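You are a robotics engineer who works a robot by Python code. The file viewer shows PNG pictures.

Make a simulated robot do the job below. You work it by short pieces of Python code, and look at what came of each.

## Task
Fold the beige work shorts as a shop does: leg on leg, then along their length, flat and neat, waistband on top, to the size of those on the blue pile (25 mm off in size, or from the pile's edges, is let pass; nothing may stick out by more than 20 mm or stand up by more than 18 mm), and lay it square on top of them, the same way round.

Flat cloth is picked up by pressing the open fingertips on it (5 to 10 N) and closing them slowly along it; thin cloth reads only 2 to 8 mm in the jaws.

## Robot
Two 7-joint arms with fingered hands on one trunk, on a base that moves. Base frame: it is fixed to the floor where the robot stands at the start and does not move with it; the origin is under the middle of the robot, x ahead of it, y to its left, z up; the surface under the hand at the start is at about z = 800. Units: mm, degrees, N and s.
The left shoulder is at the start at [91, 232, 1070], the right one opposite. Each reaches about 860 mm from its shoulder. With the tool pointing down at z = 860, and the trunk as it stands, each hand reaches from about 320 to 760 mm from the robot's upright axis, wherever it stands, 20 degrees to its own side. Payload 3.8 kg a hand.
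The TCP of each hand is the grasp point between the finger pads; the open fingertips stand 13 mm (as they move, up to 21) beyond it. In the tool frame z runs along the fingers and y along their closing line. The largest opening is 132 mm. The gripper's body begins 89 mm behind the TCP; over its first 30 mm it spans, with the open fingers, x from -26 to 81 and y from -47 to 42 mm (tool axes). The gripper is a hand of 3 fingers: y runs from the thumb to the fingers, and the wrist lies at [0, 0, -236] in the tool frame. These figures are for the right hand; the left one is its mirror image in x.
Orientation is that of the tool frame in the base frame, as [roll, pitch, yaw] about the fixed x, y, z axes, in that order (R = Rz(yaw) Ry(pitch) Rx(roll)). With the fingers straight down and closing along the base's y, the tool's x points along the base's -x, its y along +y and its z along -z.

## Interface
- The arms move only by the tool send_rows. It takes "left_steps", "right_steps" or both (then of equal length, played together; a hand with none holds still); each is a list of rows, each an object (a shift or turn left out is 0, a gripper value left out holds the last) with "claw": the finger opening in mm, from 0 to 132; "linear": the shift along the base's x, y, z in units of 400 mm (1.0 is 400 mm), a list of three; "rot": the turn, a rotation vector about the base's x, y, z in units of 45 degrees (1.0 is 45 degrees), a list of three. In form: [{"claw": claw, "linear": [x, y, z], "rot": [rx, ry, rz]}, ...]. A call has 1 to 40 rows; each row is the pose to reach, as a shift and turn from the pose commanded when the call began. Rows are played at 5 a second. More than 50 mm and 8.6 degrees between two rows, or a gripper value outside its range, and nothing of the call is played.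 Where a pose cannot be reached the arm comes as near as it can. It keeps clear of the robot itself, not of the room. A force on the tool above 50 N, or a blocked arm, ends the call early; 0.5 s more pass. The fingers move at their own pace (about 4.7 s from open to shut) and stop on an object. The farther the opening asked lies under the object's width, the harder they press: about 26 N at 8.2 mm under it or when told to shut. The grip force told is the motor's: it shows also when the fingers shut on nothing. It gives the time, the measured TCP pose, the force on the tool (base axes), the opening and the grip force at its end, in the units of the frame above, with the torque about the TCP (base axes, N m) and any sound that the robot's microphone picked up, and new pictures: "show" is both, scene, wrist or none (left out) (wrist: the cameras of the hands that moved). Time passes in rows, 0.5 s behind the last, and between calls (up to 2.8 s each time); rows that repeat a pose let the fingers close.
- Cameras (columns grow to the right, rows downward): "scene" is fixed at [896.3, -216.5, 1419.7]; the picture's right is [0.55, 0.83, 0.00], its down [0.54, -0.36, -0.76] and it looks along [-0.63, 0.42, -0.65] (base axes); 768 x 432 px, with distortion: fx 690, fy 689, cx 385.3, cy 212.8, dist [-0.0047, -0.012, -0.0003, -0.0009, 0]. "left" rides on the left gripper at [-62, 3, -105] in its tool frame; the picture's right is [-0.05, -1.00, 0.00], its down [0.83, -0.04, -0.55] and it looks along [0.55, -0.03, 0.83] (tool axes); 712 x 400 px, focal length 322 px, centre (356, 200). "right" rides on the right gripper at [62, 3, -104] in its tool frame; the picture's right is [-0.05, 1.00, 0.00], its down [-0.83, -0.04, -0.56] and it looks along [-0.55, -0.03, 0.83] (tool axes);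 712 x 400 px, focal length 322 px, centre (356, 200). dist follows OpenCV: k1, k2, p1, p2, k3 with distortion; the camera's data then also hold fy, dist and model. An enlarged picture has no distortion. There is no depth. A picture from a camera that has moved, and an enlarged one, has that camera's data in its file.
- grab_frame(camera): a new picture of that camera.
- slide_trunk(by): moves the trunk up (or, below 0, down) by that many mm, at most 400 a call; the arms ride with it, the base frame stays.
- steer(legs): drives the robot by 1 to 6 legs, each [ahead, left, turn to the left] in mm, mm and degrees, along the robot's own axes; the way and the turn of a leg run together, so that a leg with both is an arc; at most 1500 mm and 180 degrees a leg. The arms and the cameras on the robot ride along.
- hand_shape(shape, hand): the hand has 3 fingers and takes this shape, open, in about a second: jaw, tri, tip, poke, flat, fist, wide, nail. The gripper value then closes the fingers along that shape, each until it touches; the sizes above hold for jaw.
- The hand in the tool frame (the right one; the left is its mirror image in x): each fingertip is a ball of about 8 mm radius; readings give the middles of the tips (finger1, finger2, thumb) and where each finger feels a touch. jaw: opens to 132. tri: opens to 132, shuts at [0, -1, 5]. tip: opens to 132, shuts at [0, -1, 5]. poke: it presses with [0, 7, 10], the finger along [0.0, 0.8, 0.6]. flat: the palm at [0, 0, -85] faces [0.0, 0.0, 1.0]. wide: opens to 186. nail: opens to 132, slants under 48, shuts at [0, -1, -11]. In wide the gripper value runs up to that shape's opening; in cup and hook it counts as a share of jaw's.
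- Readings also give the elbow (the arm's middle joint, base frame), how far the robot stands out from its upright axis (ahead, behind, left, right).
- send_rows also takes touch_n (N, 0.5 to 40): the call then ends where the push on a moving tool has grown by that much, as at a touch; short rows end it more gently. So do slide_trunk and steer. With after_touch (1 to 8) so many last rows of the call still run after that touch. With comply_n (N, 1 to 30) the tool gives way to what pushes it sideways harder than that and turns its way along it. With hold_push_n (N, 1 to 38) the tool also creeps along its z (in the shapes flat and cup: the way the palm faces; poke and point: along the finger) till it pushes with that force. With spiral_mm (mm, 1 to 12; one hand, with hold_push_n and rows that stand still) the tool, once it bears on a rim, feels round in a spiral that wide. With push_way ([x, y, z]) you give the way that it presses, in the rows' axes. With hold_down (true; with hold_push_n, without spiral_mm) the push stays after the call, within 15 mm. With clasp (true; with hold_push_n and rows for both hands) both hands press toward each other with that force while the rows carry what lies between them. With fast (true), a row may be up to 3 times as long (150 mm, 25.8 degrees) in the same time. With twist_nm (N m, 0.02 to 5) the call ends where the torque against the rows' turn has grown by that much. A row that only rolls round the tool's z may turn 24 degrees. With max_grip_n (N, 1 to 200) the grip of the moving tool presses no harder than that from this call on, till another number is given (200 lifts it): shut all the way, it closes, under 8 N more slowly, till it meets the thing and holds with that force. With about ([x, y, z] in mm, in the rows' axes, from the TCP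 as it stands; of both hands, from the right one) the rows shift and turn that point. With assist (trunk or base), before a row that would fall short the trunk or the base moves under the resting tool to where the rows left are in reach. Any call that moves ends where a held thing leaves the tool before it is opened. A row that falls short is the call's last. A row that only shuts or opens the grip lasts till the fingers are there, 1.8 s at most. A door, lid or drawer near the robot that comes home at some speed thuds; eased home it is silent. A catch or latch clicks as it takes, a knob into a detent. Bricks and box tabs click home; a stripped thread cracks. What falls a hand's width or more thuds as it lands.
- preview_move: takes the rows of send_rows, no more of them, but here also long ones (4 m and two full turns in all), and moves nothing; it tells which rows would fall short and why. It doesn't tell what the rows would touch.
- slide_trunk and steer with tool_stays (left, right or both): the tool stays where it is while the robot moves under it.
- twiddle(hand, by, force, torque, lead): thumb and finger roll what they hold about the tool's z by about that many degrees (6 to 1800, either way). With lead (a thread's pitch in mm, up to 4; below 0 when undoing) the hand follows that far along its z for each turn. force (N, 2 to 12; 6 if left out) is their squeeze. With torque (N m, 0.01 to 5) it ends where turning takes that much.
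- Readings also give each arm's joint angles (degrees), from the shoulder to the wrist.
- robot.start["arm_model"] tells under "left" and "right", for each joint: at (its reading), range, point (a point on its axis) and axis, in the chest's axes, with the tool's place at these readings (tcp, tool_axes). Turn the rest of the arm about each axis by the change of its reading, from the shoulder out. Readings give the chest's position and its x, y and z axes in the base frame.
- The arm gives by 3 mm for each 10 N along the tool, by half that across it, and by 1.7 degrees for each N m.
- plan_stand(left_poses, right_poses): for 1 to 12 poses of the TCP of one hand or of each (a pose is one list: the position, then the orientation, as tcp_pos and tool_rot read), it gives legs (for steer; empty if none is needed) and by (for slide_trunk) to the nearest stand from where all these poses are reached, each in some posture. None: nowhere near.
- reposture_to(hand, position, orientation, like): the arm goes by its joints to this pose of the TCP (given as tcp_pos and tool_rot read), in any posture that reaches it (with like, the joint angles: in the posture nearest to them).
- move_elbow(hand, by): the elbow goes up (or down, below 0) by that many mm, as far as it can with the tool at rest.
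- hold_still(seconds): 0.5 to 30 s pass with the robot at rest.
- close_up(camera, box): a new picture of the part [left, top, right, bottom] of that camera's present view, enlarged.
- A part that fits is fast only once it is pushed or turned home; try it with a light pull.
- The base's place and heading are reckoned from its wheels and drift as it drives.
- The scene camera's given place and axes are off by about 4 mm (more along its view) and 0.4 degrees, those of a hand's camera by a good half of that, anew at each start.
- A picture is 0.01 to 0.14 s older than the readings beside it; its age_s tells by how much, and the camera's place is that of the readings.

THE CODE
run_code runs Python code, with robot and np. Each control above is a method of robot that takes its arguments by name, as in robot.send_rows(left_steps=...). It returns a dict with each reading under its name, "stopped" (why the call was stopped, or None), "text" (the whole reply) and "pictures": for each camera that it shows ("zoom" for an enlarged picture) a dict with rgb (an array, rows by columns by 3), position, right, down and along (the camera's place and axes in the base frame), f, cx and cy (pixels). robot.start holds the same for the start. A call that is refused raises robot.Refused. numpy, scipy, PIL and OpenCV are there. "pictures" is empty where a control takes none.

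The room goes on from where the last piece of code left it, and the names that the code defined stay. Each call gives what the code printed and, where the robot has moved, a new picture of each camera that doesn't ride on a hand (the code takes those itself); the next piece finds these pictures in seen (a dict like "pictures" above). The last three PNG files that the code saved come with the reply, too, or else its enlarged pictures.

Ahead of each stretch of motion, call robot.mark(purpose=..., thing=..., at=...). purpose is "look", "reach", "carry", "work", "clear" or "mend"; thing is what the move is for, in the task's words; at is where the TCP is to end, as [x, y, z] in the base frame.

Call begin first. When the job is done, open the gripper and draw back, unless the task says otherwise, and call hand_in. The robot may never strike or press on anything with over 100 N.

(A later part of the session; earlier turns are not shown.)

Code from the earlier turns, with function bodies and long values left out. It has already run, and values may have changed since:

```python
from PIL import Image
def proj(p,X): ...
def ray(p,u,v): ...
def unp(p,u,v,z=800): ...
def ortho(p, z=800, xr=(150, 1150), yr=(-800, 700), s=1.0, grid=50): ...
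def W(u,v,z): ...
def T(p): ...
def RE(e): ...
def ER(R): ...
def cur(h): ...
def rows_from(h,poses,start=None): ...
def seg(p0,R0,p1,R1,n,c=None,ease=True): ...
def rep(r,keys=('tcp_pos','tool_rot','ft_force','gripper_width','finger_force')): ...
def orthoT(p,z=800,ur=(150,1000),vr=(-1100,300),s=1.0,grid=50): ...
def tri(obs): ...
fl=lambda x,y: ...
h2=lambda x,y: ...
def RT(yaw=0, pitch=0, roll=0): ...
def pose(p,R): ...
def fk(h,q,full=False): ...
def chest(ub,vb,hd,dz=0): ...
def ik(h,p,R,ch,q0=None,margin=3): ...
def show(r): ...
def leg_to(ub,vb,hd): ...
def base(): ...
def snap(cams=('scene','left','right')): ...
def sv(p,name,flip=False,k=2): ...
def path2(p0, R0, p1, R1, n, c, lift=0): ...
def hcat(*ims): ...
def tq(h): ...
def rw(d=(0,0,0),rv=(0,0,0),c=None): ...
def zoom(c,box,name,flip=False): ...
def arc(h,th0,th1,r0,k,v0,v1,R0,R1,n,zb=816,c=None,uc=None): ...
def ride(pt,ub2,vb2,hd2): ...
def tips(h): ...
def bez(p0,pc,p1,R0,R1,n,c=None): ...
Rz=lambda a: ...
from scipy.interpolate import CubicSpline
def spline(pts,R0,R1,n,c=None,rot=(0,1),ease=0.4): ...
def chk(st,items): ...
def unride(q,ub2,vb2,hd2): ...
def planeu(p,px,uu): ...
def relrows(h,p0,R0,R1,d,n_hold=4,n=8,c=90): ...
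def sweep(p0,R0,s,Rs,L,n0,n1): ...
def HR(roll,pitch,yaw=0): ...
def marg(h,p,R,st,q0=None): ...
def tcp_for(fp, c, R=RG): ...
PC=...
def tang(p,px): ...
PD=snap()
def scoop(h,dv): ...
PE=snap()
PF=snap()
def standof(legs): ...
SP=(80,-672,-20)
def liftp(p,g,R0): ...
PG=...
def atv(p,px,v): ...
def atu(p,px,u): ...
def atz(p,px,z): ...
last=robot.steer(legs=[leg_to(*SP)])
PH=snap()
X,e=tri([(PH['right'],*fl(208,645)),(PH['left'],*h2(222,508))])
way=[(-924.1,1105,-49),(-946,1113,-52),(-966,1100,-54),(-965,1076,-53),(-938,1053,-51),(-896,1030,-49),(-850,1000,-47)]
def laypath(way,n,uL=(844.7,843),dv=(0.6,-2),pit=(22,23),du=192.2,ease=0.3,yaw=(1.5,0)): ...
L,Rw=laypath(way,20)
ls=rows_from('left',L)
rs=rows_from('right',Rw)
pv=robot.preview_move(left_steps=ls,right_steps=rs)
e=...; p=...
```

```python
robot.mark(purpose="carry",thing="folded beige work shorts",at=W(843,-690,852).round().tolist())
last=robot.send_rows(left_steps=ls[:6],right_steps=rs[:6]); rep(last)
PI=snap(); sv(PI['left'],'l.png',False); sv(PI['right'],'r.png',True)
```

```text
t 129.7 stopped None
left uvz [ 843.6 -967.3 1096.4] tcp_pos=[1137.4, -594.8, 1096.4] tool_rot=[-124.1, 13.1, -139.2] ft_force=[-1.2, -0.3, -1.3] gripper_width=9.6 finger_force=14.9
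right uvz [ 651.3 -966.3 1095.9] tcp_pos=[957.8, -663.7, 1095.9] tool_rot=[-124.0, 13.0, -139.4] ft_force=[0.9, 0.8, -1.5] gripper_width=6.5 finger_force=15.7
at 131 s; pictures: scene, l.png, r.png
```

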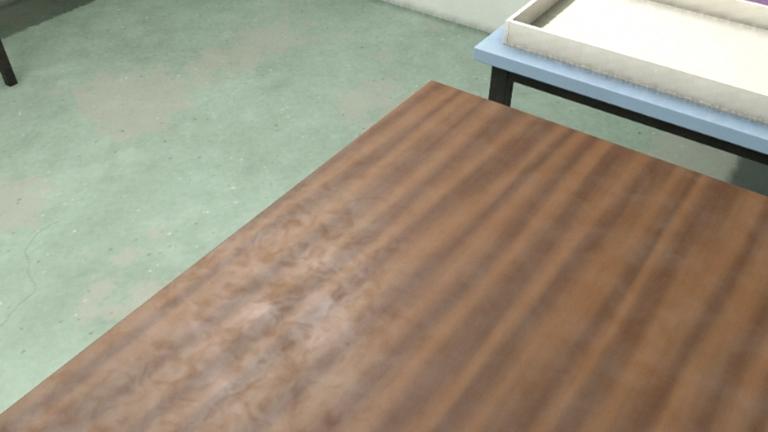

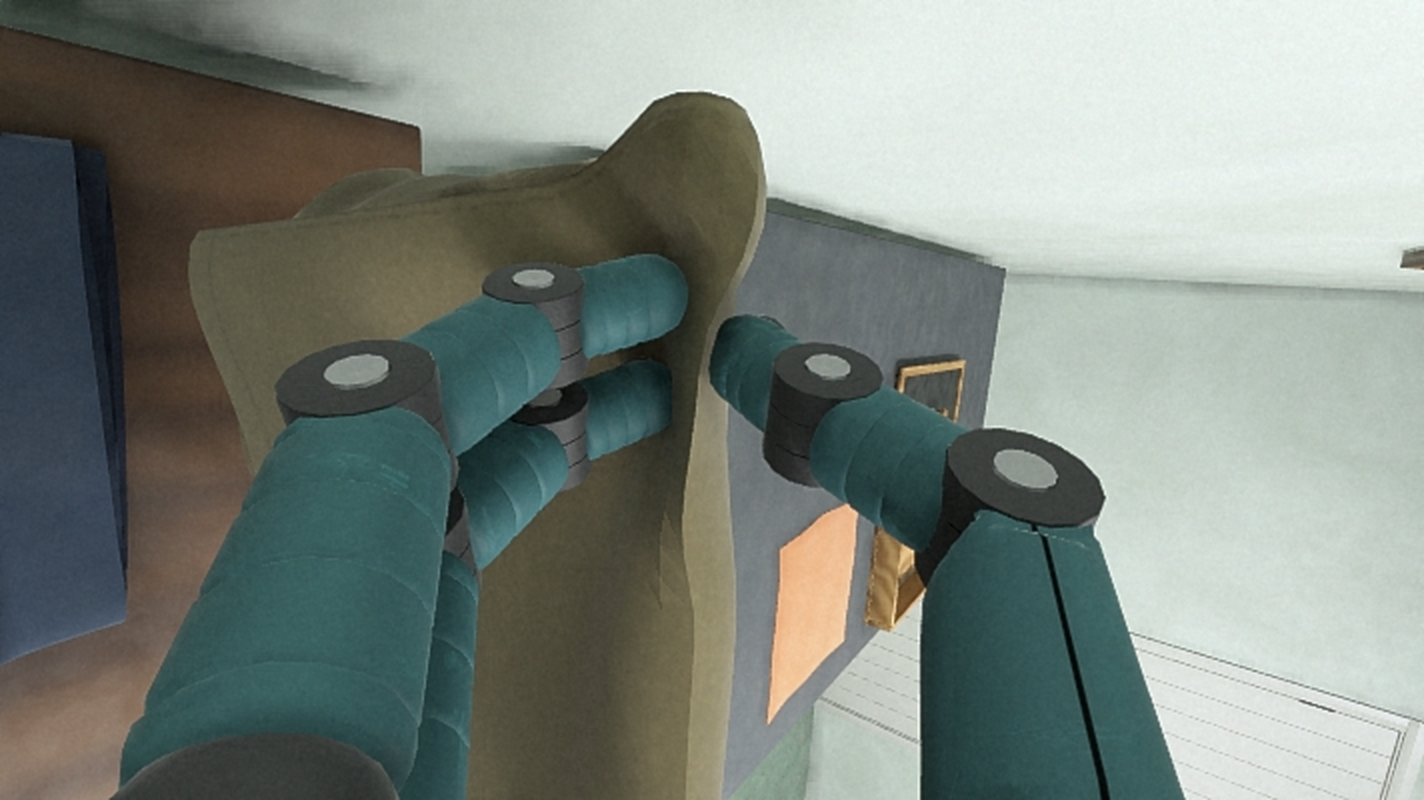

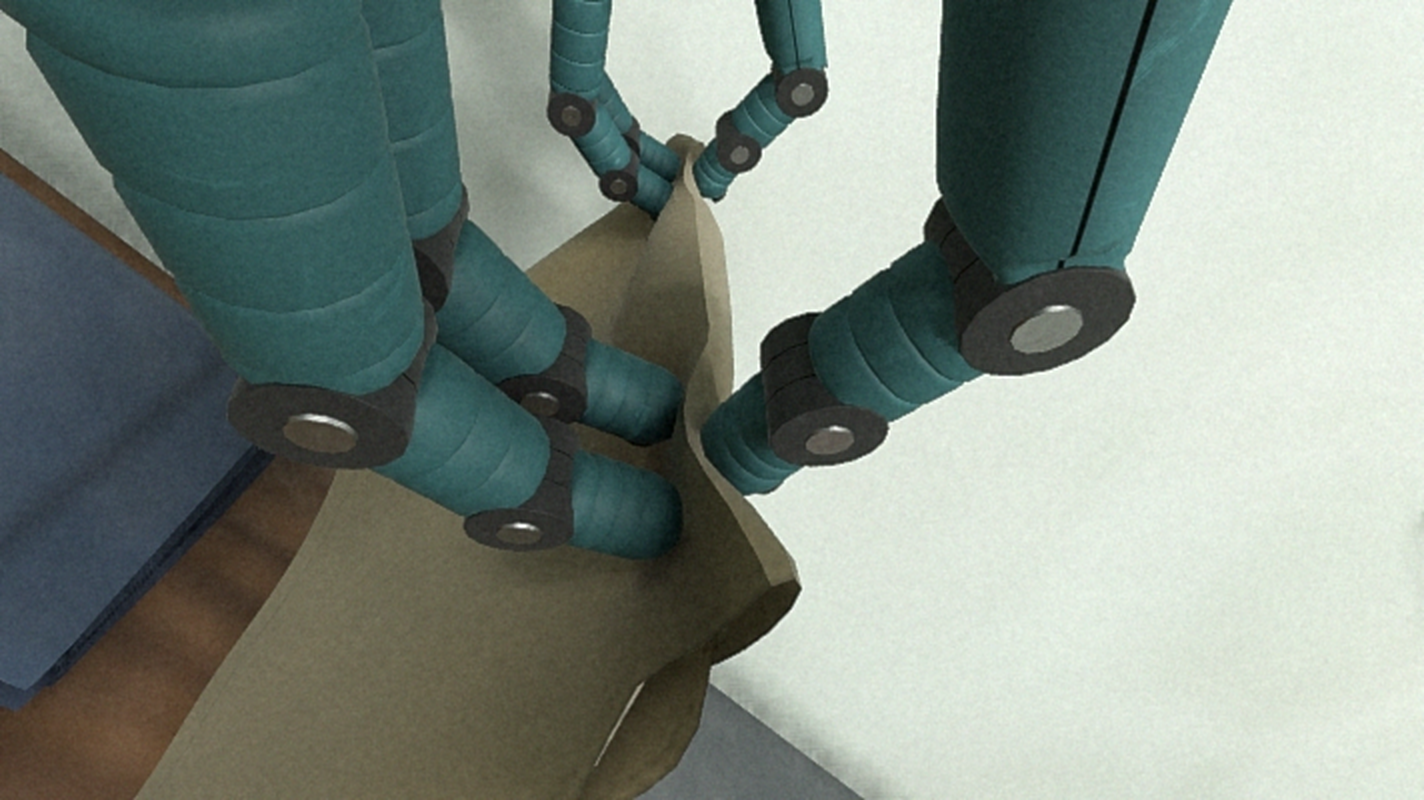

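```python
p=PI['left']
for nm,px,z in[('far waist',(71,141),829),('mid waist',(92,380),829),('near waist',(126,622),829),('table corner',(420,127),801)]:
    print(nm,T(unp(p,*h2(*px),z)))
p=PI['right']
for nm,px,z in[('near waist',(27,690),829),('mid waist',(255,445),829)]:
    print(nm,T(unp(p,*fl(*px),z)))
way=[(-967.3,1096.4,-54),(-964,1076,-53),(-938,1053,-51),(-896,1030,-49),(-850,1000,-47)]
L,Rw=laypath(way,12,uL=(843.6,843),dv=(-1,-2),pit=(22.6,23),yaw=(0.6,0))
ls=rows_from('left',L); rs=rows_from('right',Rw)
last=robot.send_rows(left_steps=ls,right_steps=rs); rep(last)
PJ=snap(); sv(PJ['left'],'l.png',False); sv(PJ['right'],'r.png',True)
```

```text
far waist [ 896.9 -934.8  829. ]
mid waist [ 808.8 -933.1  829. ]
near waist [ 706.3 -935.   829. ]
table corner [  937.4 -1087.8   801. ]
near waist [ 693.5 -930.3  829. ]
mid waist [ 834.2 -931.3  829. ]
t 134.8 stopped None
left uvz [ 842.8 -849.9 1000.7] tcp_pos=[1094.0, -485.7, 1000.7] tool_rot=[-130.1, 15.2, -141.4] ft_force=[-0.9, -0.8, -0.6] gripper_width=9.6 finger_force=15.5
right uvz [ 650.1 -847.9 1001. ] tcp_pos=[913.7, -553.8, 1001.0] tool_rot=[-130.1, 15.5, -141.7] ft_force=[0.8, 0.7, -0.9] gripper_width=6.5 finger_force=15.3
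at 135 s; pictures: scene, l.png, r.png
```

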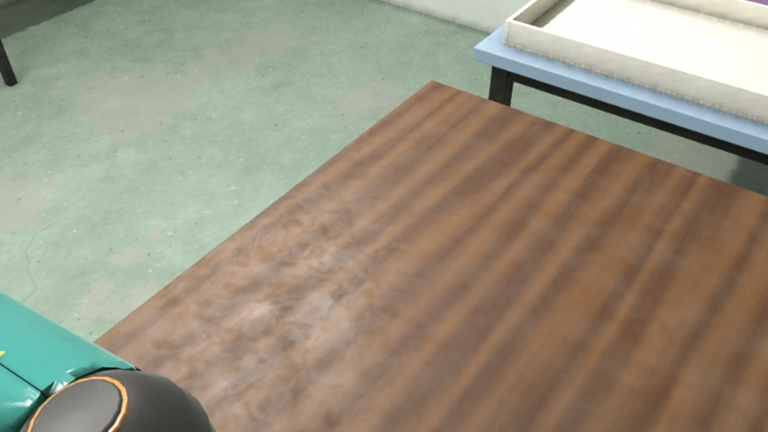

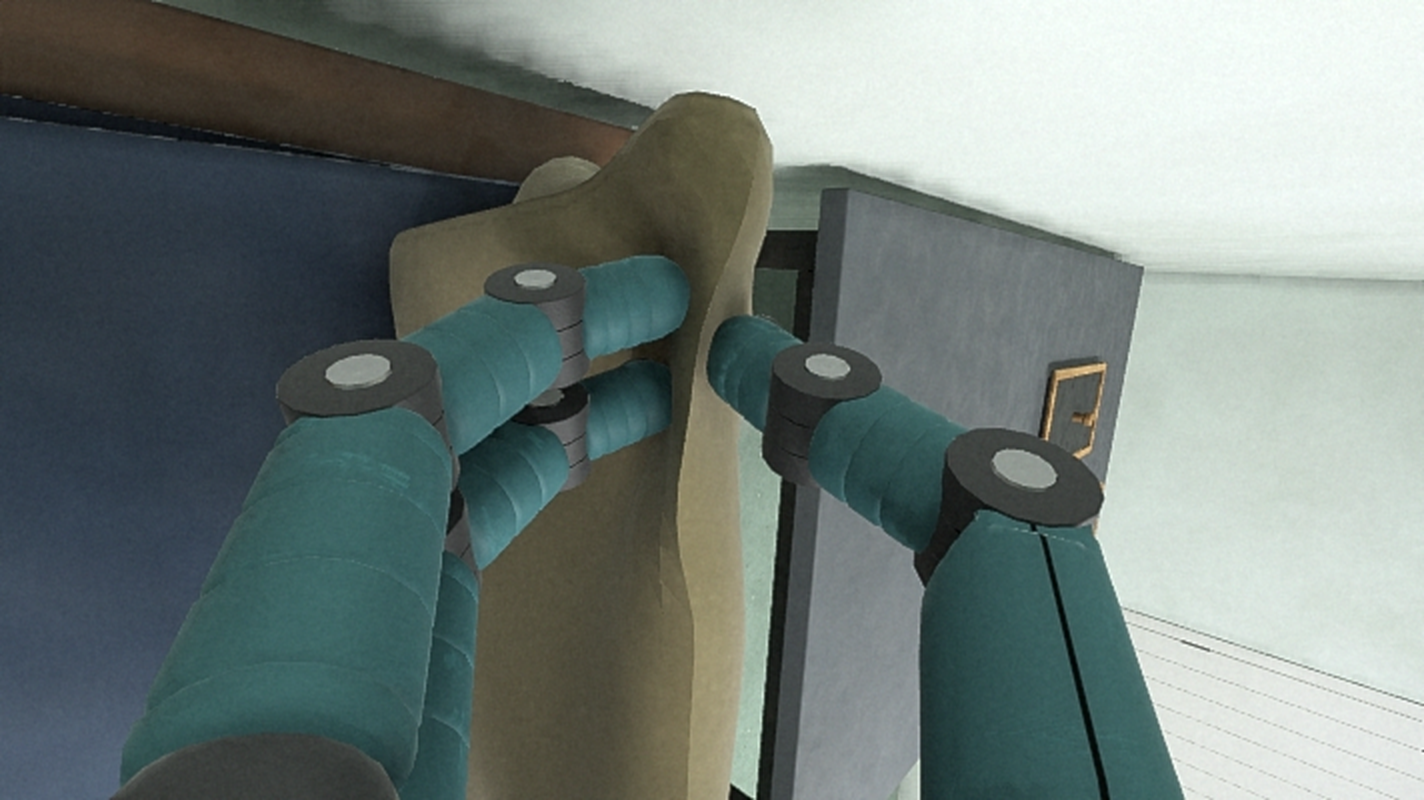

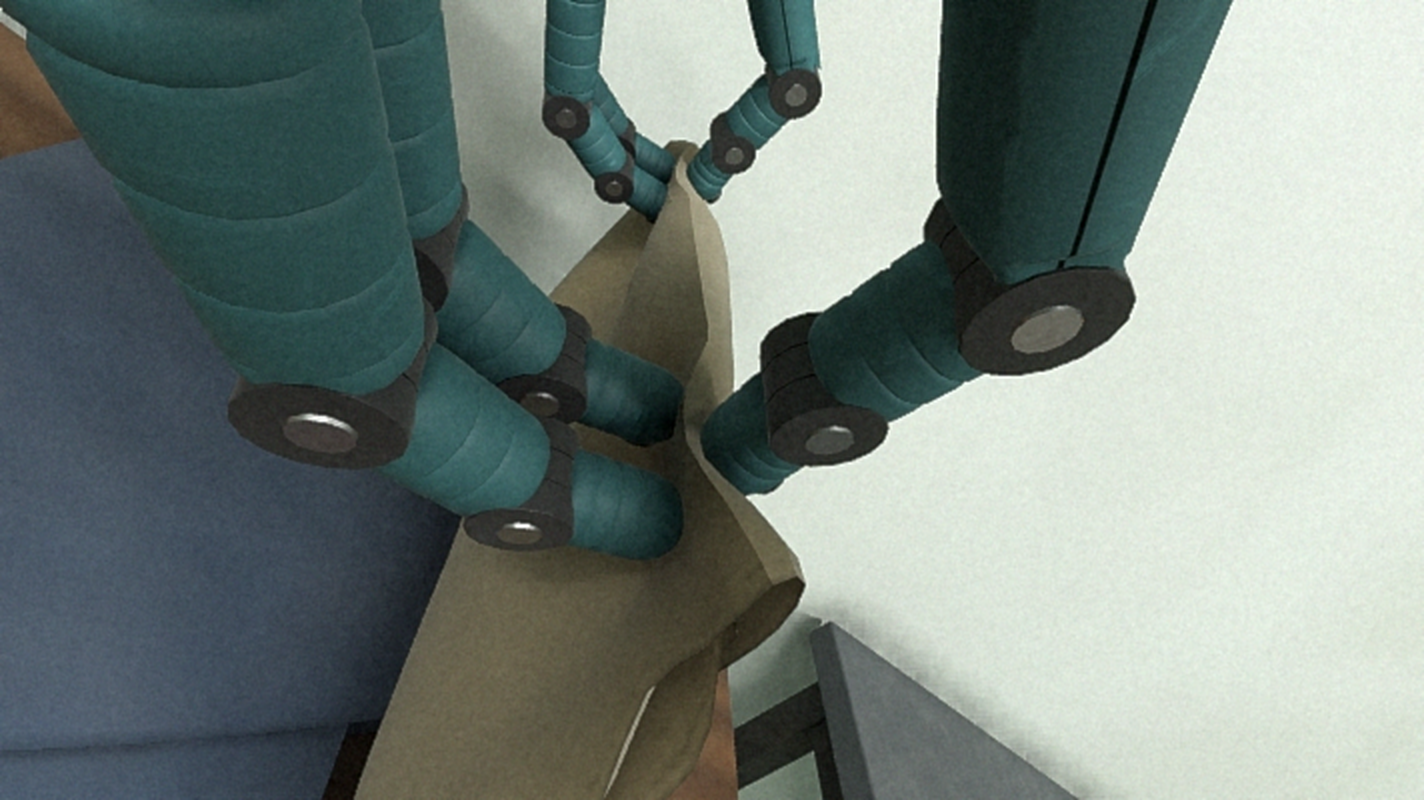

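```python
way=[(-850,1000.7,-47),(-795,951,-45),(-738,900,-43)]
L,Rw=laypath(way,9,uL=(842.8,845),dv=(-2,-2),pit=(23,23),yaw=(0,0))
ls=rows_from('left',L); rs=rows_from('right',Rw)
pv=robot.preview_move(left_steps=ls,right_steps=rs); print(pv['text'][:100])
if 'every row is in reach' in pv['text']:
    last=robot.send_rows(left_steps=ls,right_steps=rs); rep(last)
    PK=snap(); sv(PK['left'],'l.png',False); sv(PK['right'],'r.png',True)
    print(last['left_joint angles'],last['right_joint angles'])
```

```text
every row is in reach
left fingertips at the last pose, as now bent (base frame): [[1064.0, -368.0, 
t 137.5 stopped None
left uvz [ 844.8 -737.8  900.5] tcp_pos=[1055.1, -380.5, 900.5] tool_rot=[-134.6, 16.8, -142.6] ft_force=[-0.2, -0.9, -0.7] gripper_width=9.4 finger_force=16.3
right uvz [ 653.4 -736.1  900.4] tcp_pos=[876.2, -448.5, 900.4] tool_rot=[-135.0, 16.7, -142.3] ft_force=[0.4, 0.1, -0.8] gripper_width=6.5 finger_force=16.4
[110.6, 68.1, -82.2, 76.2, -73.2, 35.9, -34.7] [139.6, -1.4, -100.6, 54.3, 79.1, -97.4, -36.5]
at 138 s; pictures: scene, l.png, r.png
```

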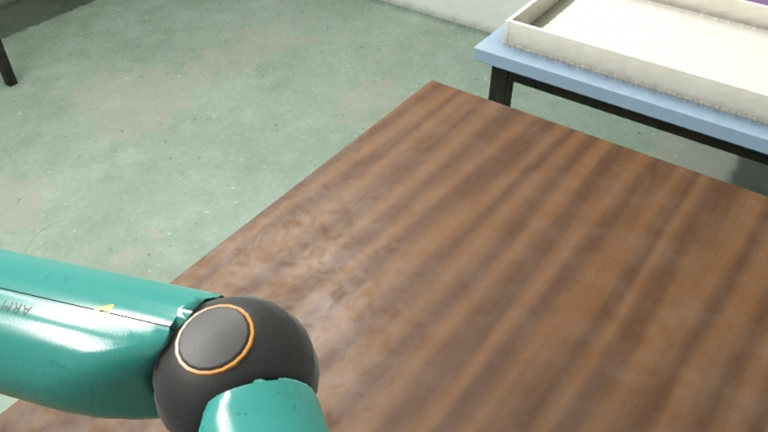

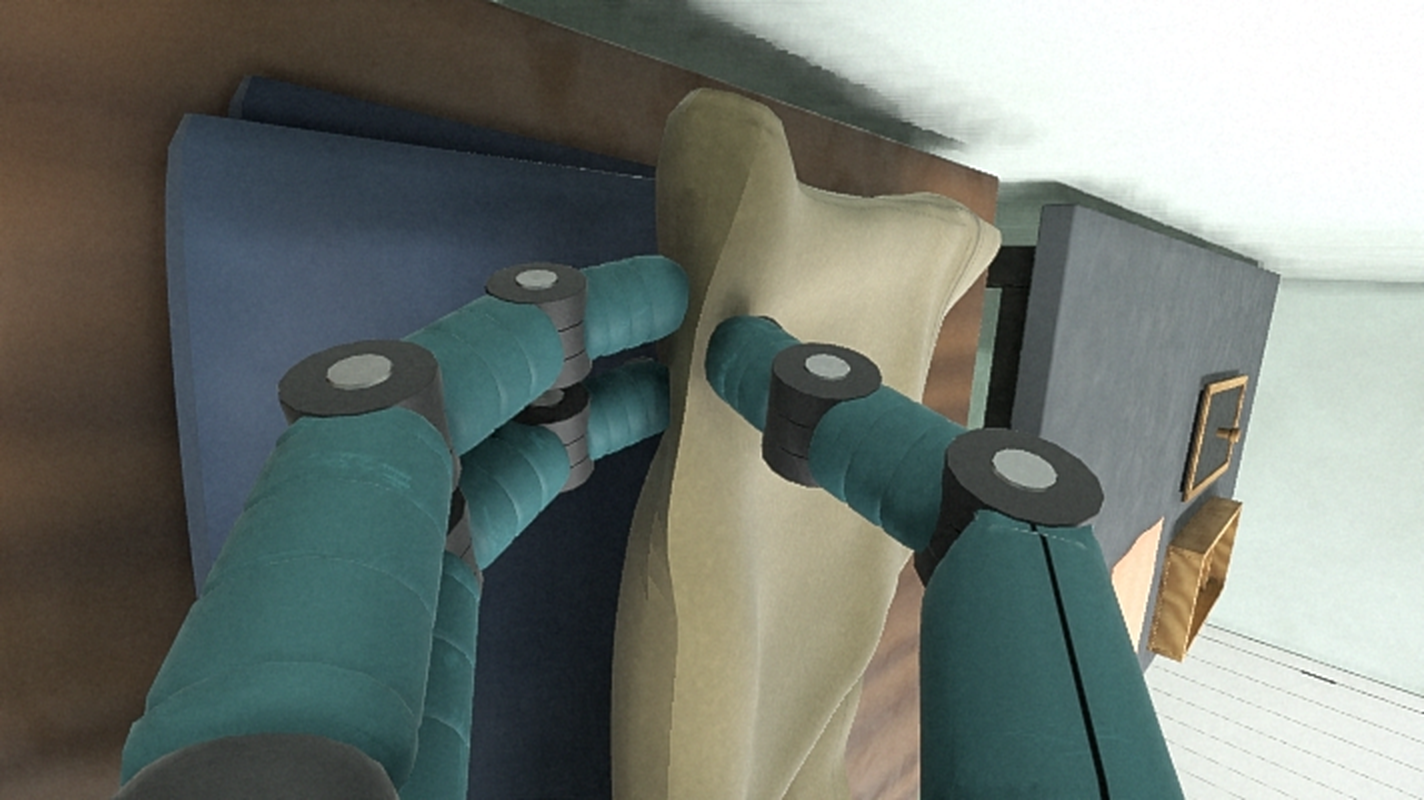

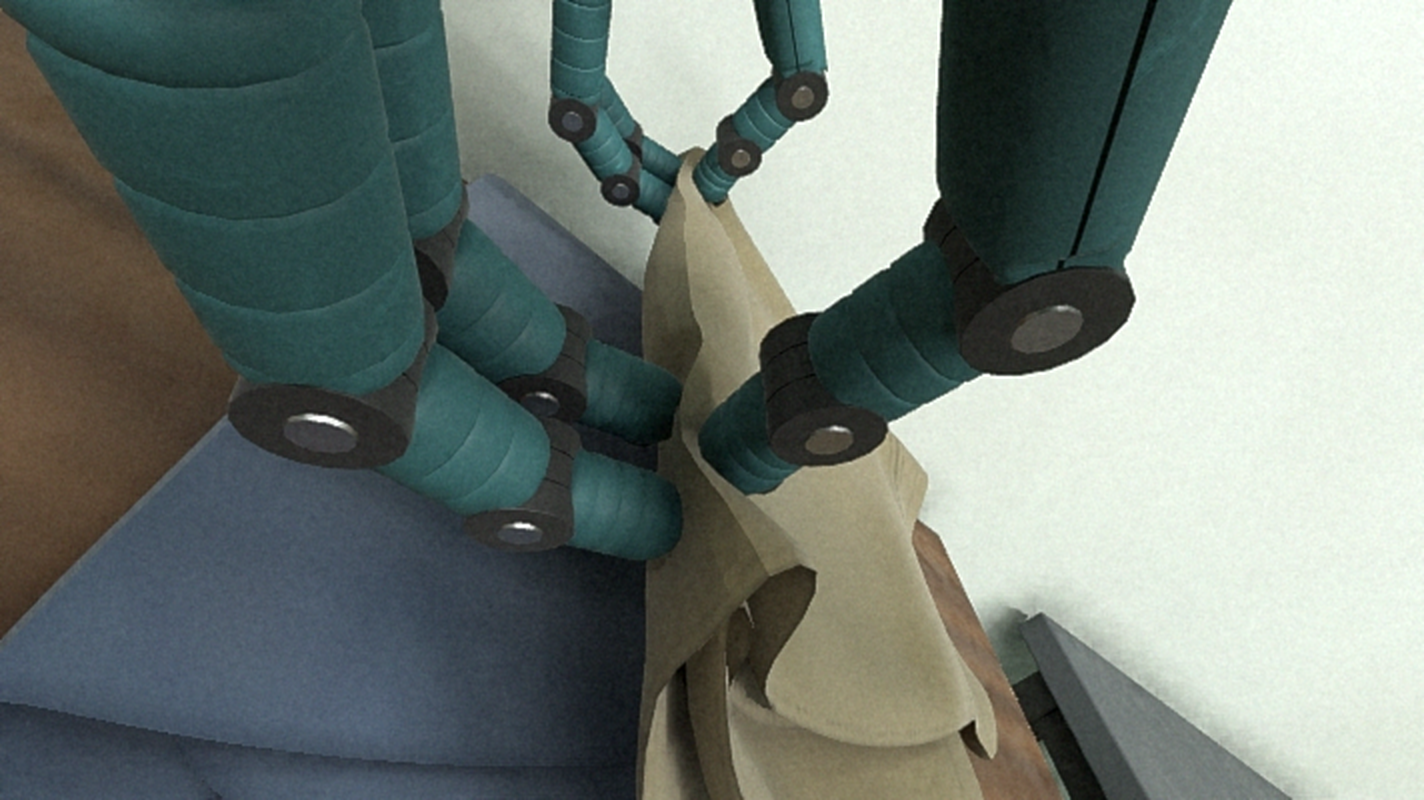

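```python
p=PK['left']; q=PK['right']
X,e=tri([(p,*h2(186,115)),(q,*fl(486,175))]); print('corner',T(X),e)
X,e=tri([(p,*h2(186,115)),(PG['left'],*h2(754,55))]); print('corner G',T(X),e)
for nm,px,z in[('corner',(186,115),829),('fold edge',(167,180),824),('fold edge',(180,450),824),('fold edge',(196,595),824),('far edge',(650,180),829),('lower corner',(248,76),812),('lower edge',(640,163),812)]:
    print('L',nm,T(unp(p,*h2(*px),z)))
for nm,px,z in[('fold edge',(2,638),824),('fold edge',(225,415),824),('side',(2,703),829),('side',(630,765),829)]:
    print('R',nm,T(unp(q,*fl(*px),z)))
X,e=tri([(p,*h2(1000,238)),(q,*fl(927,478))]); print('waist far corner',T(X),e)
for z in(830,840,850): print(z,T(unp(p,*h2(1000,238),z)),T(unp(p,*h2(920,193),z)),T(unp(q,*fl(993,757),z)),T(unp(q,*fl(975,722),z)))
zR=zoom('right',[190,0,410,124],'z1.png',True)
zL=zoom('left',[380,80,520,180],'z2.png')
```

```text
corner [ 886.2 -668.2  827.5] [2.7, 2.7]
corner G [ 886.7 -669.4  836.1] [1.5, 1.5]
L corner [ 886.3 -670.7  829. ]
L fold edge [ 874.9 -667.5  824. ]
L fold edge [ 823.  -665.2  824. ]
L fold edge [ 791.7 -665.2  824. ]
L far edge [ 889.6 -778.4  829. ]
L lower corner [ 899.  -683.6  812. ]
L lower edge [ 897.3 -787.6  812. ]
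R fold edge [ 619.4 -662.9  824. ]
R fold edge [ 676.4 -661.9  824. ]
R side [ 609.3 -669.5  829. ]
R side [ 633.6 -773.3  829. ]
waist far corner [ 889.5 -995.5  844. ] [0.3, 0.3]
830 [  892.2 -1028.3   830. ] [ 905.  -934.8  830. ] [ 693.8 -956.4  830. ] [ 707.5 -952.7  830. ]
840 [  890.2 -1004.3   840. ] [ 902.2 -916.8  840. ] [ 682.4 -934.1  840. ] [ 695.  -930.7  840. ]
850 [ 888.2 -980.4  850. ] [ 899.4 -898.9  850. ] [ 670.9 -911.8  850. ] [ 682.4 -908.8  850. ]
at 138 s; pictures: z1.png, z2.png
```

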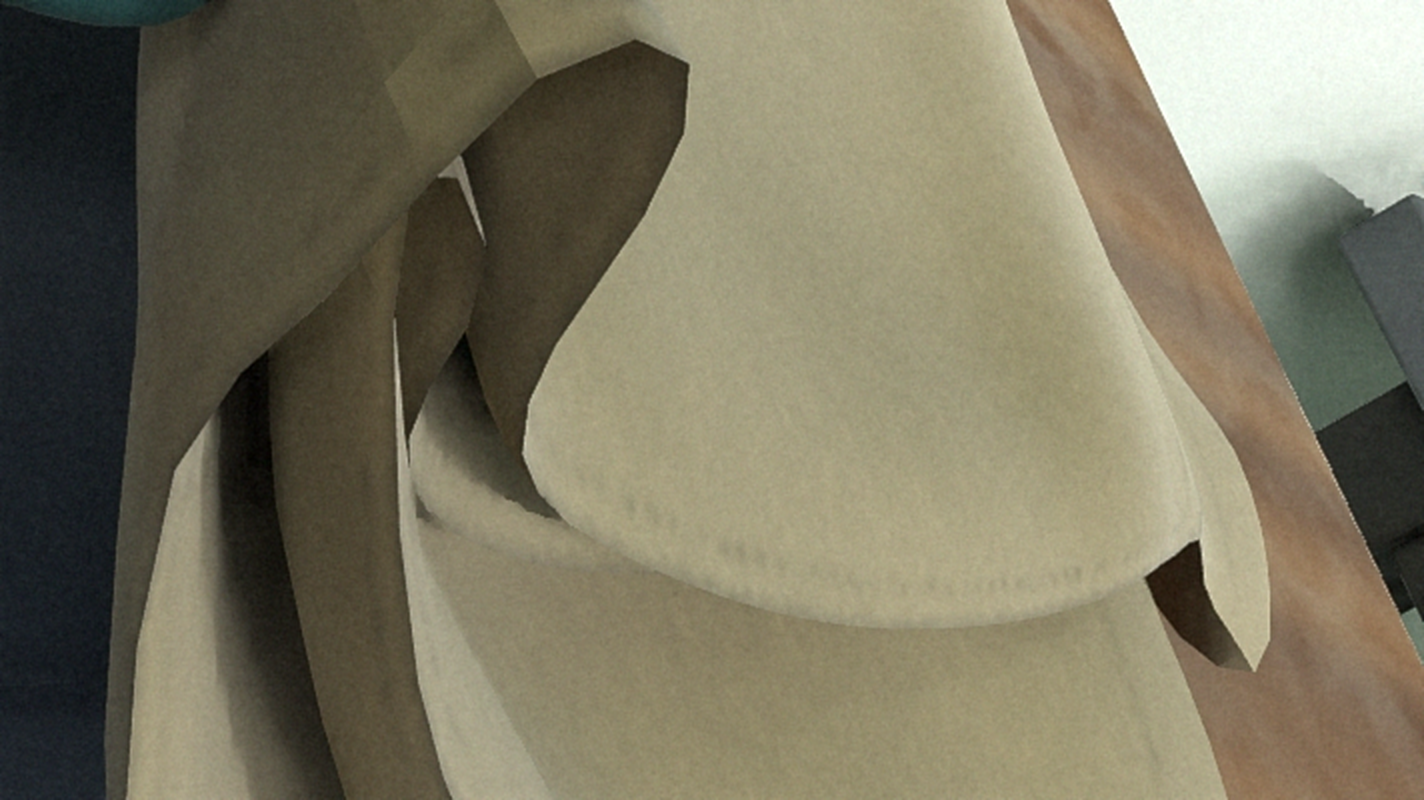

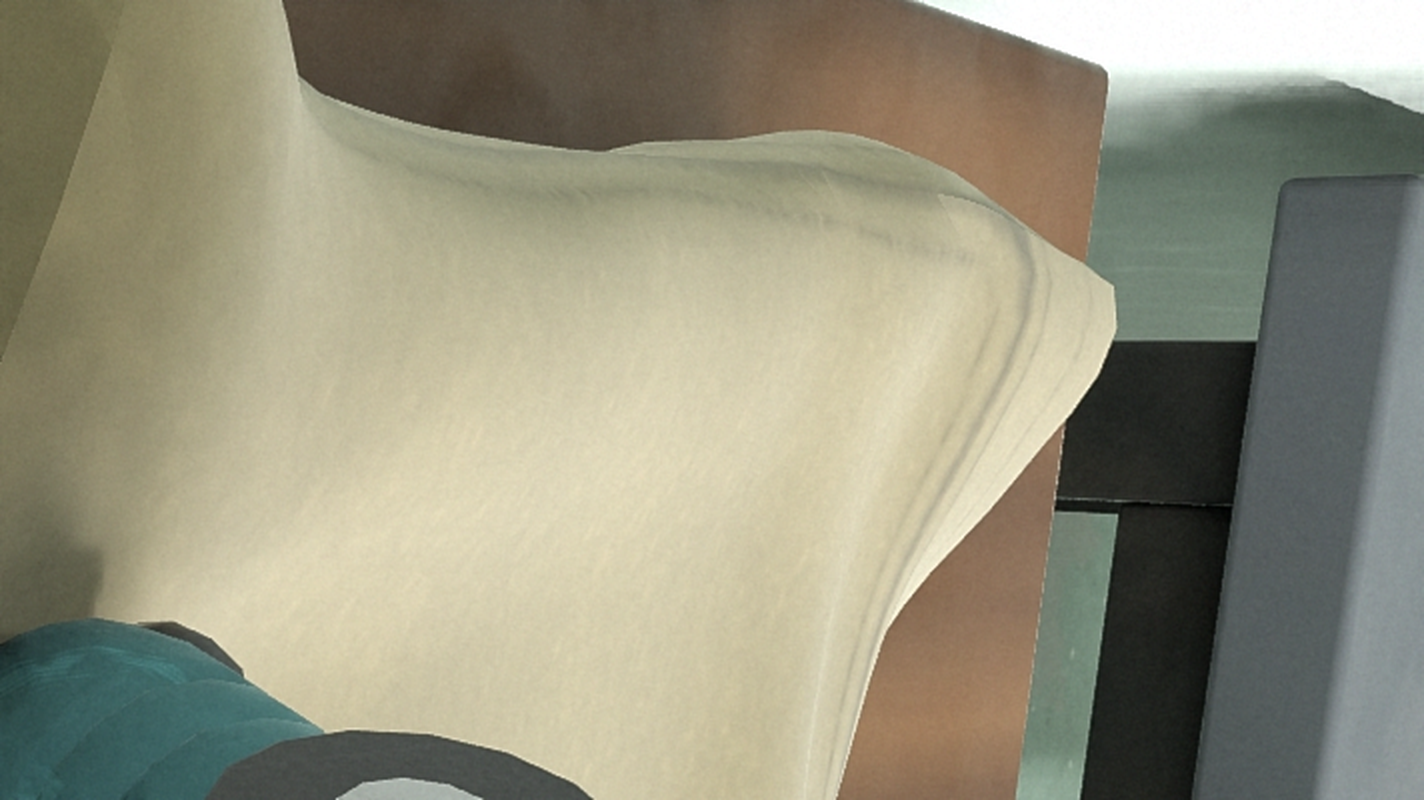

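```python
for nm,PP,lp,rp in[('C',PC,(1108,183),(996,455)),('D',PD,(1143,178),(1010,445)),('E',PE,(1173,188),(1013,378)),('F',PF,(853,183),(806,470))]:
    X,e=tri([(PP['left'],*h2(*lp)),(PP['right'],*fl(*rp))]); print(nm,T(X),e,[T(unp(PP['left'],*h2(*lp),z)).tolist() for z in(810,820)])
X,e=tri([(PC['left'],*h2(1108,183)),(PF['left'],*h2(853,183))]); print(T(X),e)
a=Image.new('RGB',(1424,800))
for i,PP in enumerate((PE,PF,PH,PK)):
    a.paste(Image.fromarray(PP['left']['rgb'][20:300,270:450]).resize((356,554),Image.LANCZOS),(356*i,0))
    a.paste(Image.fromarray(PP['right']['rgb'][::-1,::-1][270:400,280:460]).resize((356,246),Image.LANCZOS),(356*i,554))
a.save('h.png')
```

```text
C [ 576.3 -495.4  804.6] [0.1, 0.1] [[575.2, -479.4, 810.0], [573.2, -450.4, 820.0]]
D [ 578.4 -507.7  800. ] [2.5, 2.5] [[576.1, -483.6, 810.0], [573.3, -450.8, 820.0]]
E [ 568.6 -457.2  825.4] [1.9, 1.9] [[572.4, -507.1, 810.0], [569.7, -469.8, 820.0]]
F [ 568.1 -438.3  804.6] [1.9, 1.9] [[567.6, -434.5, 810.0], [566.6, -421.5, 820.0]]
[ 567.1 -398.2  837.9] [2.4, 2.4]
at 138 s; pictures: h.png
```

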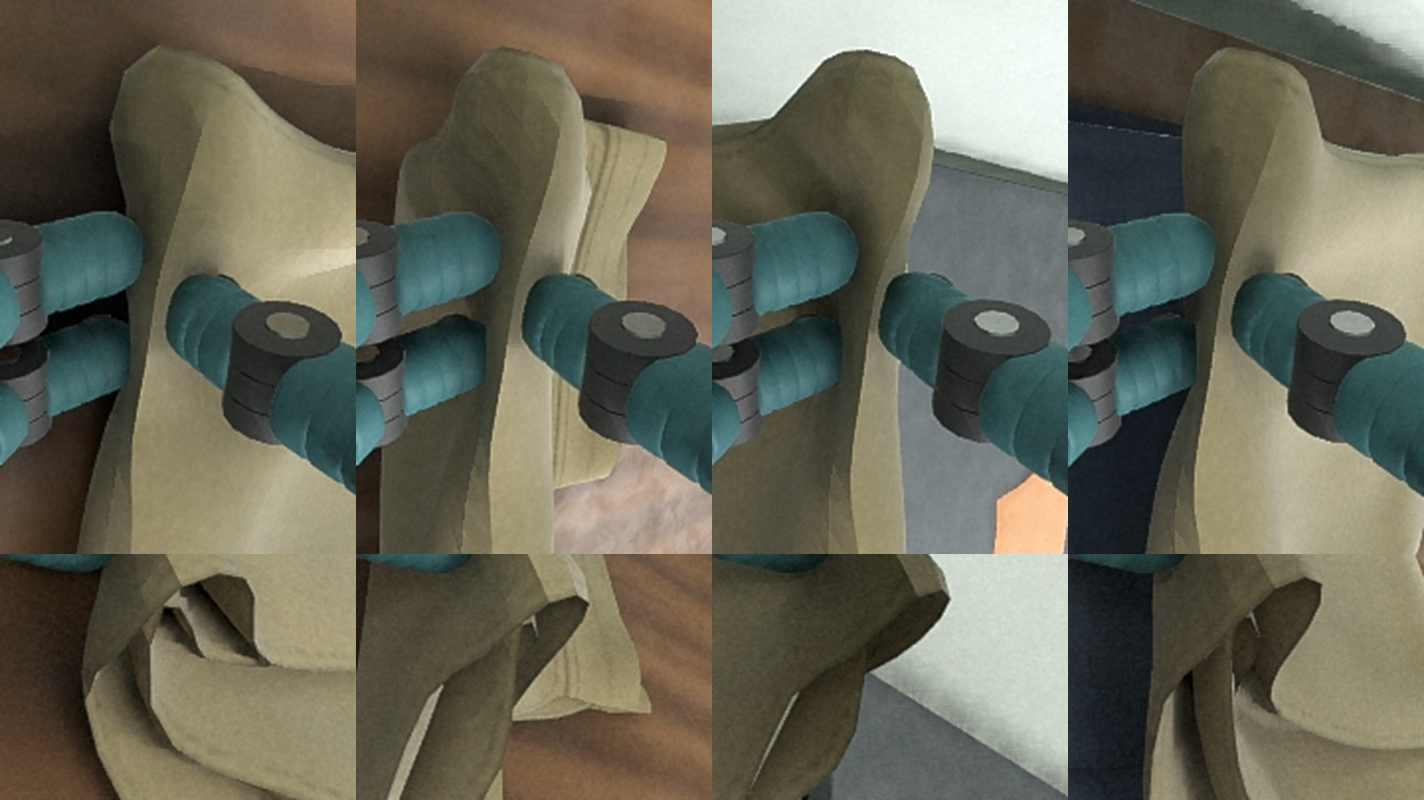

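```python
way=[(-737.8,900.5,-43),(-711,873,-42.5),(-685,856,-42)]
L,Rw=laypath(way,7,uL=(844.8,843),dv=(-1.7,-2.5),pit=(23,22),du=191.6,yaw=(0,0),ease=0.5)
ls=rows_from('left',L); rs=rows_from('right',Rw)
pv=robot.preview_move(left_steps=ls,right_steps=rs); print(pv['text'][:400])
if 'every row is in reach' in pv['text']:
    last=robot.send_rows(left_steps=ls,right_steps=rs); rep(last)
    PL=snap(); sv(PL['left'],'l.png',False); sv(PL['right'],'r.png',True)
    print(last['left_joint angles'],last['right_joint angles'])
    print([T(t) for t in tips('left')],[T(t) for t in tips('right')])
```

```text
every row is in reach
left fingertips at the last pose, as now bent (base frame): [[1043.0, -320.0, 849.0], [1025.0, -333.0, 841.0], [1038.0, -339.0, 860.0]]
right fingertips at the last pose, as now bent (base frame): [[846.0, -401.0, 842.0], [864.0, -387.0, 850.0], [859.0, -406.0, 859.0]]
t 139.5 stopped None
left uvz [ 843.4 -685.9  856.6] tcp_pos=[1034.9, -332.7, 856.6] tool_rot=[-135.8, 16.0, -143.5] ft_force=[-0.2, -1.2, 1.1] gripper_width=9.1 finger_force=7.2
right uvz [ 650.7 -683.   855.5] tcp_pos=[854.4, -400.0, 855.5] tool_rot=[-135.7, 16.3, -143.5] ft_force=[0.9, -0.6, -0.3] gripper_width=6.5 finger_force=15.7
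[102.9, 72.6, -79.4, 77.5, -68.6, 34.8, -43.8] [134.1, -18.2, -101.5, 29.3, 77.1, -96.3, -43.3]
[array([ 856.7, -677.7,  849.8]), array([ 833.9, -682.7,  842.9]), array([ 843.7, -693.7,  860.8])] [array([ 640.9, -681.7,  840.7]), array([ 664.1, -675.2,  848.6]), array([ 651.7, -690.8,  859.6])]
at 139 s; pictures: scene, l.png, r.png
```

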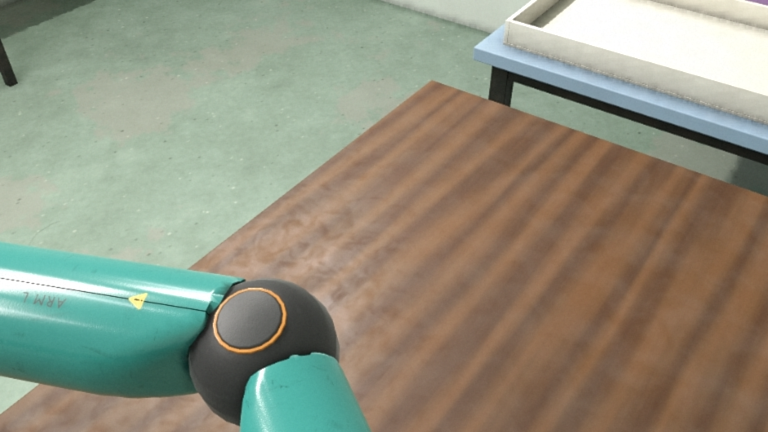

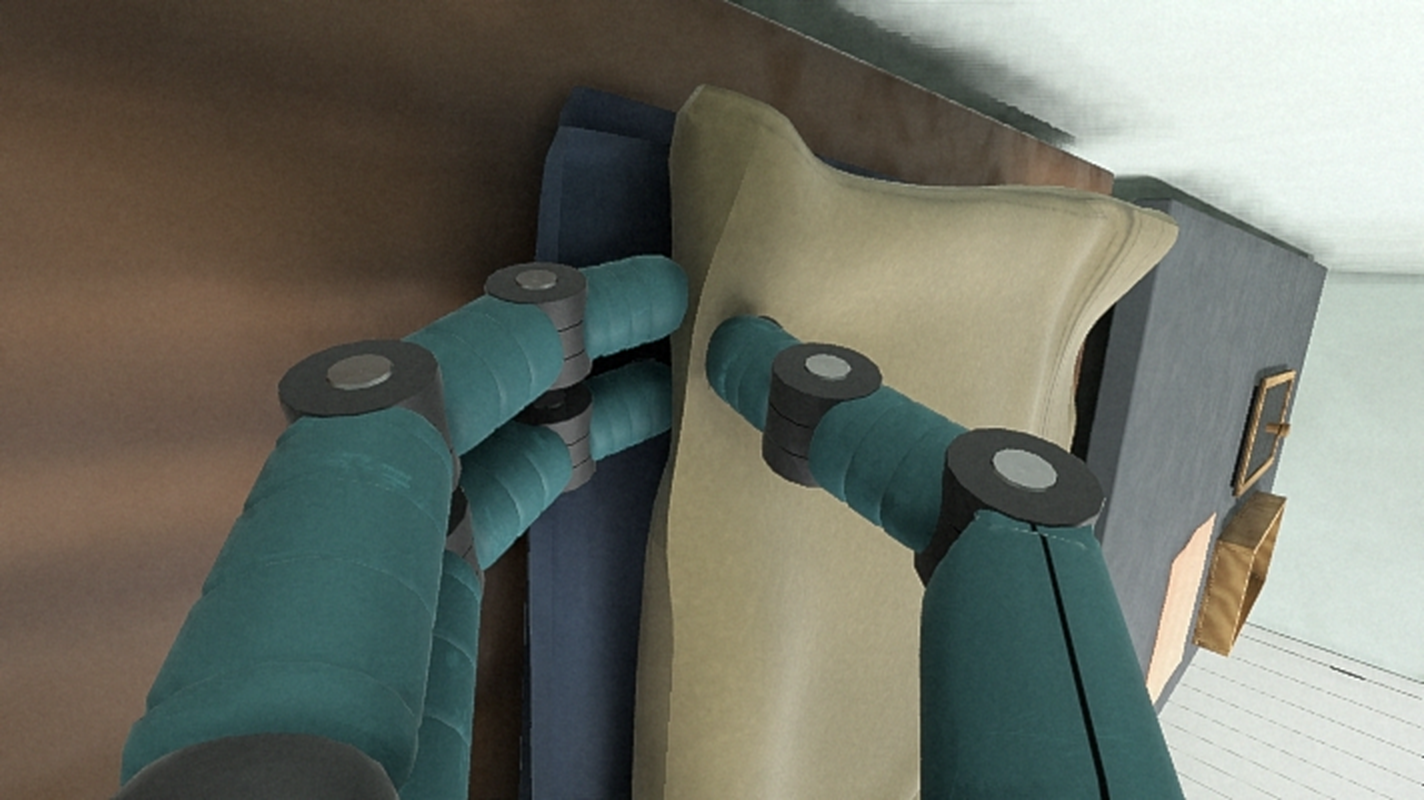

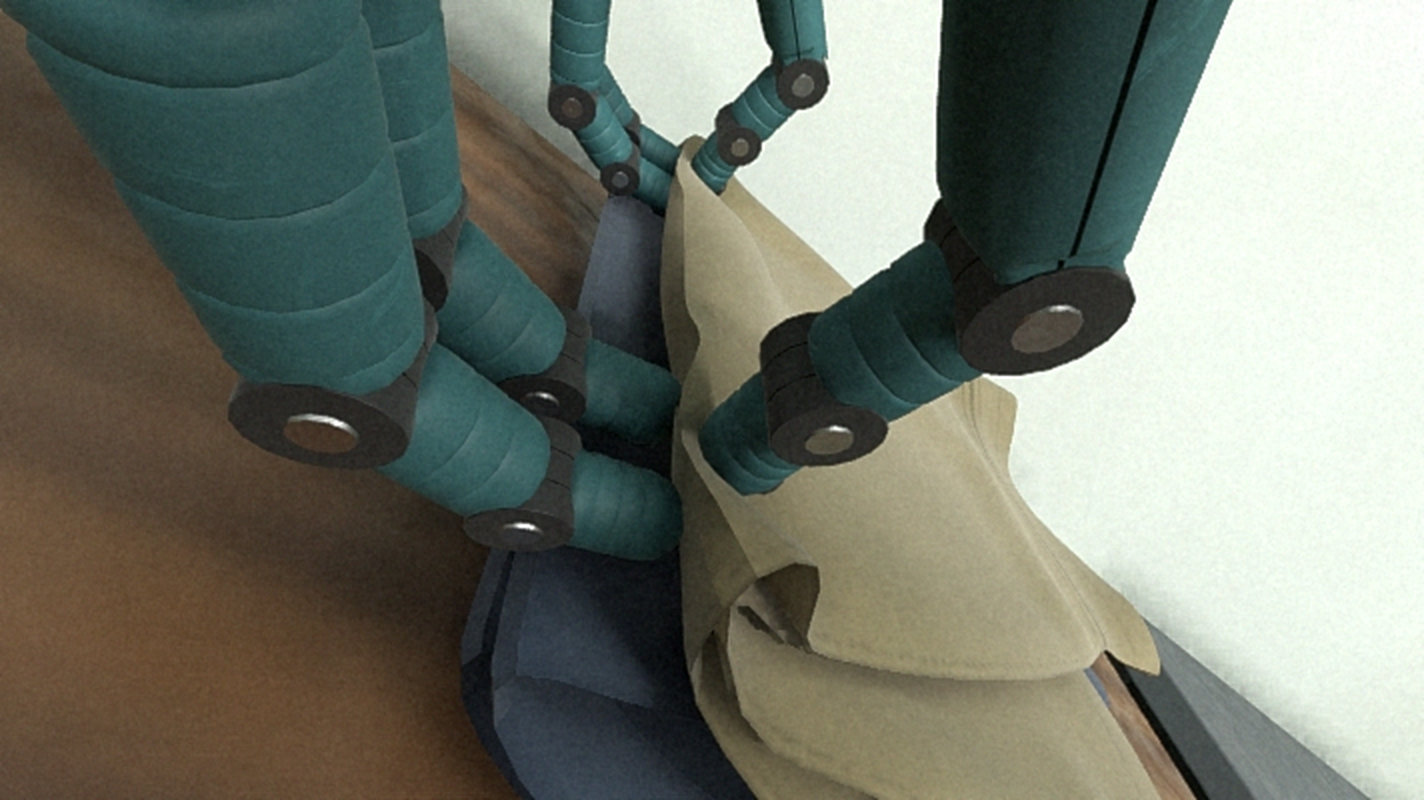

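```python
p=PL['left']; q=PL['right']
zR=zoom('right',[110,40,290,240],'z1.png',True)
zL=zoom('left',[480,70,620,230],'z2.png')
X,e=tri([(p,*h2(1177,222)),(q,*fl(1017,400))]); print('waist far corner',T(X),e)
X,e=tri([(p,*h2(1177,222)),(PK['left'],*h2(1000,238))]); print('waist far corner',T(X),e)
X,e=tri([(p,*h2(703,85)),(q,*fl(695,136))]); print('fold far corner',T(X),e)
X,e=tri([(p,*h2(559,127)),(PK['left'],*h2(186,115))]); print('pile corner',T(X),e)
X,e=tri([(p,*h2(578,87)),(PK['left'],*h2(248,76))]); print('pile lower corner',T(X),e)
X,e=tri([(q,*fl(497,680)),(PK['right'],*fl(2,703))]); print('pile near corner',T(X),e)
for z in(825,830,835,840,850): print(z,T(unp(q,*fl(1158,673),z)),T(unp(q,*fl(695,690),z)),T(unp(q,*fl(817,568),z)),T(unp(q,*fl(497,680),z)),T(unp(q,*fl(1088,672),z)))
print(T(q['position']),T(p['position']))
```

```text
waist far corner [ 891.6 -948.9  870.5] [1.3, 1.3]
waist far corner [ 886.1 -918.1  875.9] [3.0, 3.0]
fold far corner [ 891.5 -682.   858.5] [2.7, 2.7]
pile corner [ 886.9 -671.1  825.1] [0.1, 0.1]
pile lower corner [ 898.9 -683.7  811.4] [0.1, 0.1]
pile near corner [ 613.5 -668.3  819.3] [0.0, 0.0]
825 [  767.9 -1071.3   825. ] [ 622.1 -703.8  825. ] [ 676.2 -750.9  825. ] [ 609.7 -665.9  825. ] [ 717.3 -939.5  825. ]
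830 [  755.1 -1044.9   830. ] [ 618.  -699.4  830. ] [ 668.9 -743.7  830. ] [ 606.3 -663.8  830. ] [ 707.5 -921.   830. ]
835 [  742.2 -1018.5   835. ] [ 613.9 -695.   835. ] [ 661.6 -736.5  835. ] [ 603.  -661.7  835. ] [ 697.7 -902.4  835. ]
840 [ 729.4 -992.   840. ] [ 609.8 -690.6  840. ] [ 654.2 -729.3  840. ] [ 599.6 -659.6  840. ] [ 687.9 -883.9  840. ]
850 [ 703.7 -939.1  850. ] [ 601.6 -681.9  850. ] [ 639.5 -714.9  850. ] [ 592.9 -655.4  850. ] [ 668.3 -846.9  850. ]
[ 553.9 -630.9  908.3] [ 861.8 -602.6  943.9]
at 139 s; pictures: z1.png, z2.png
```

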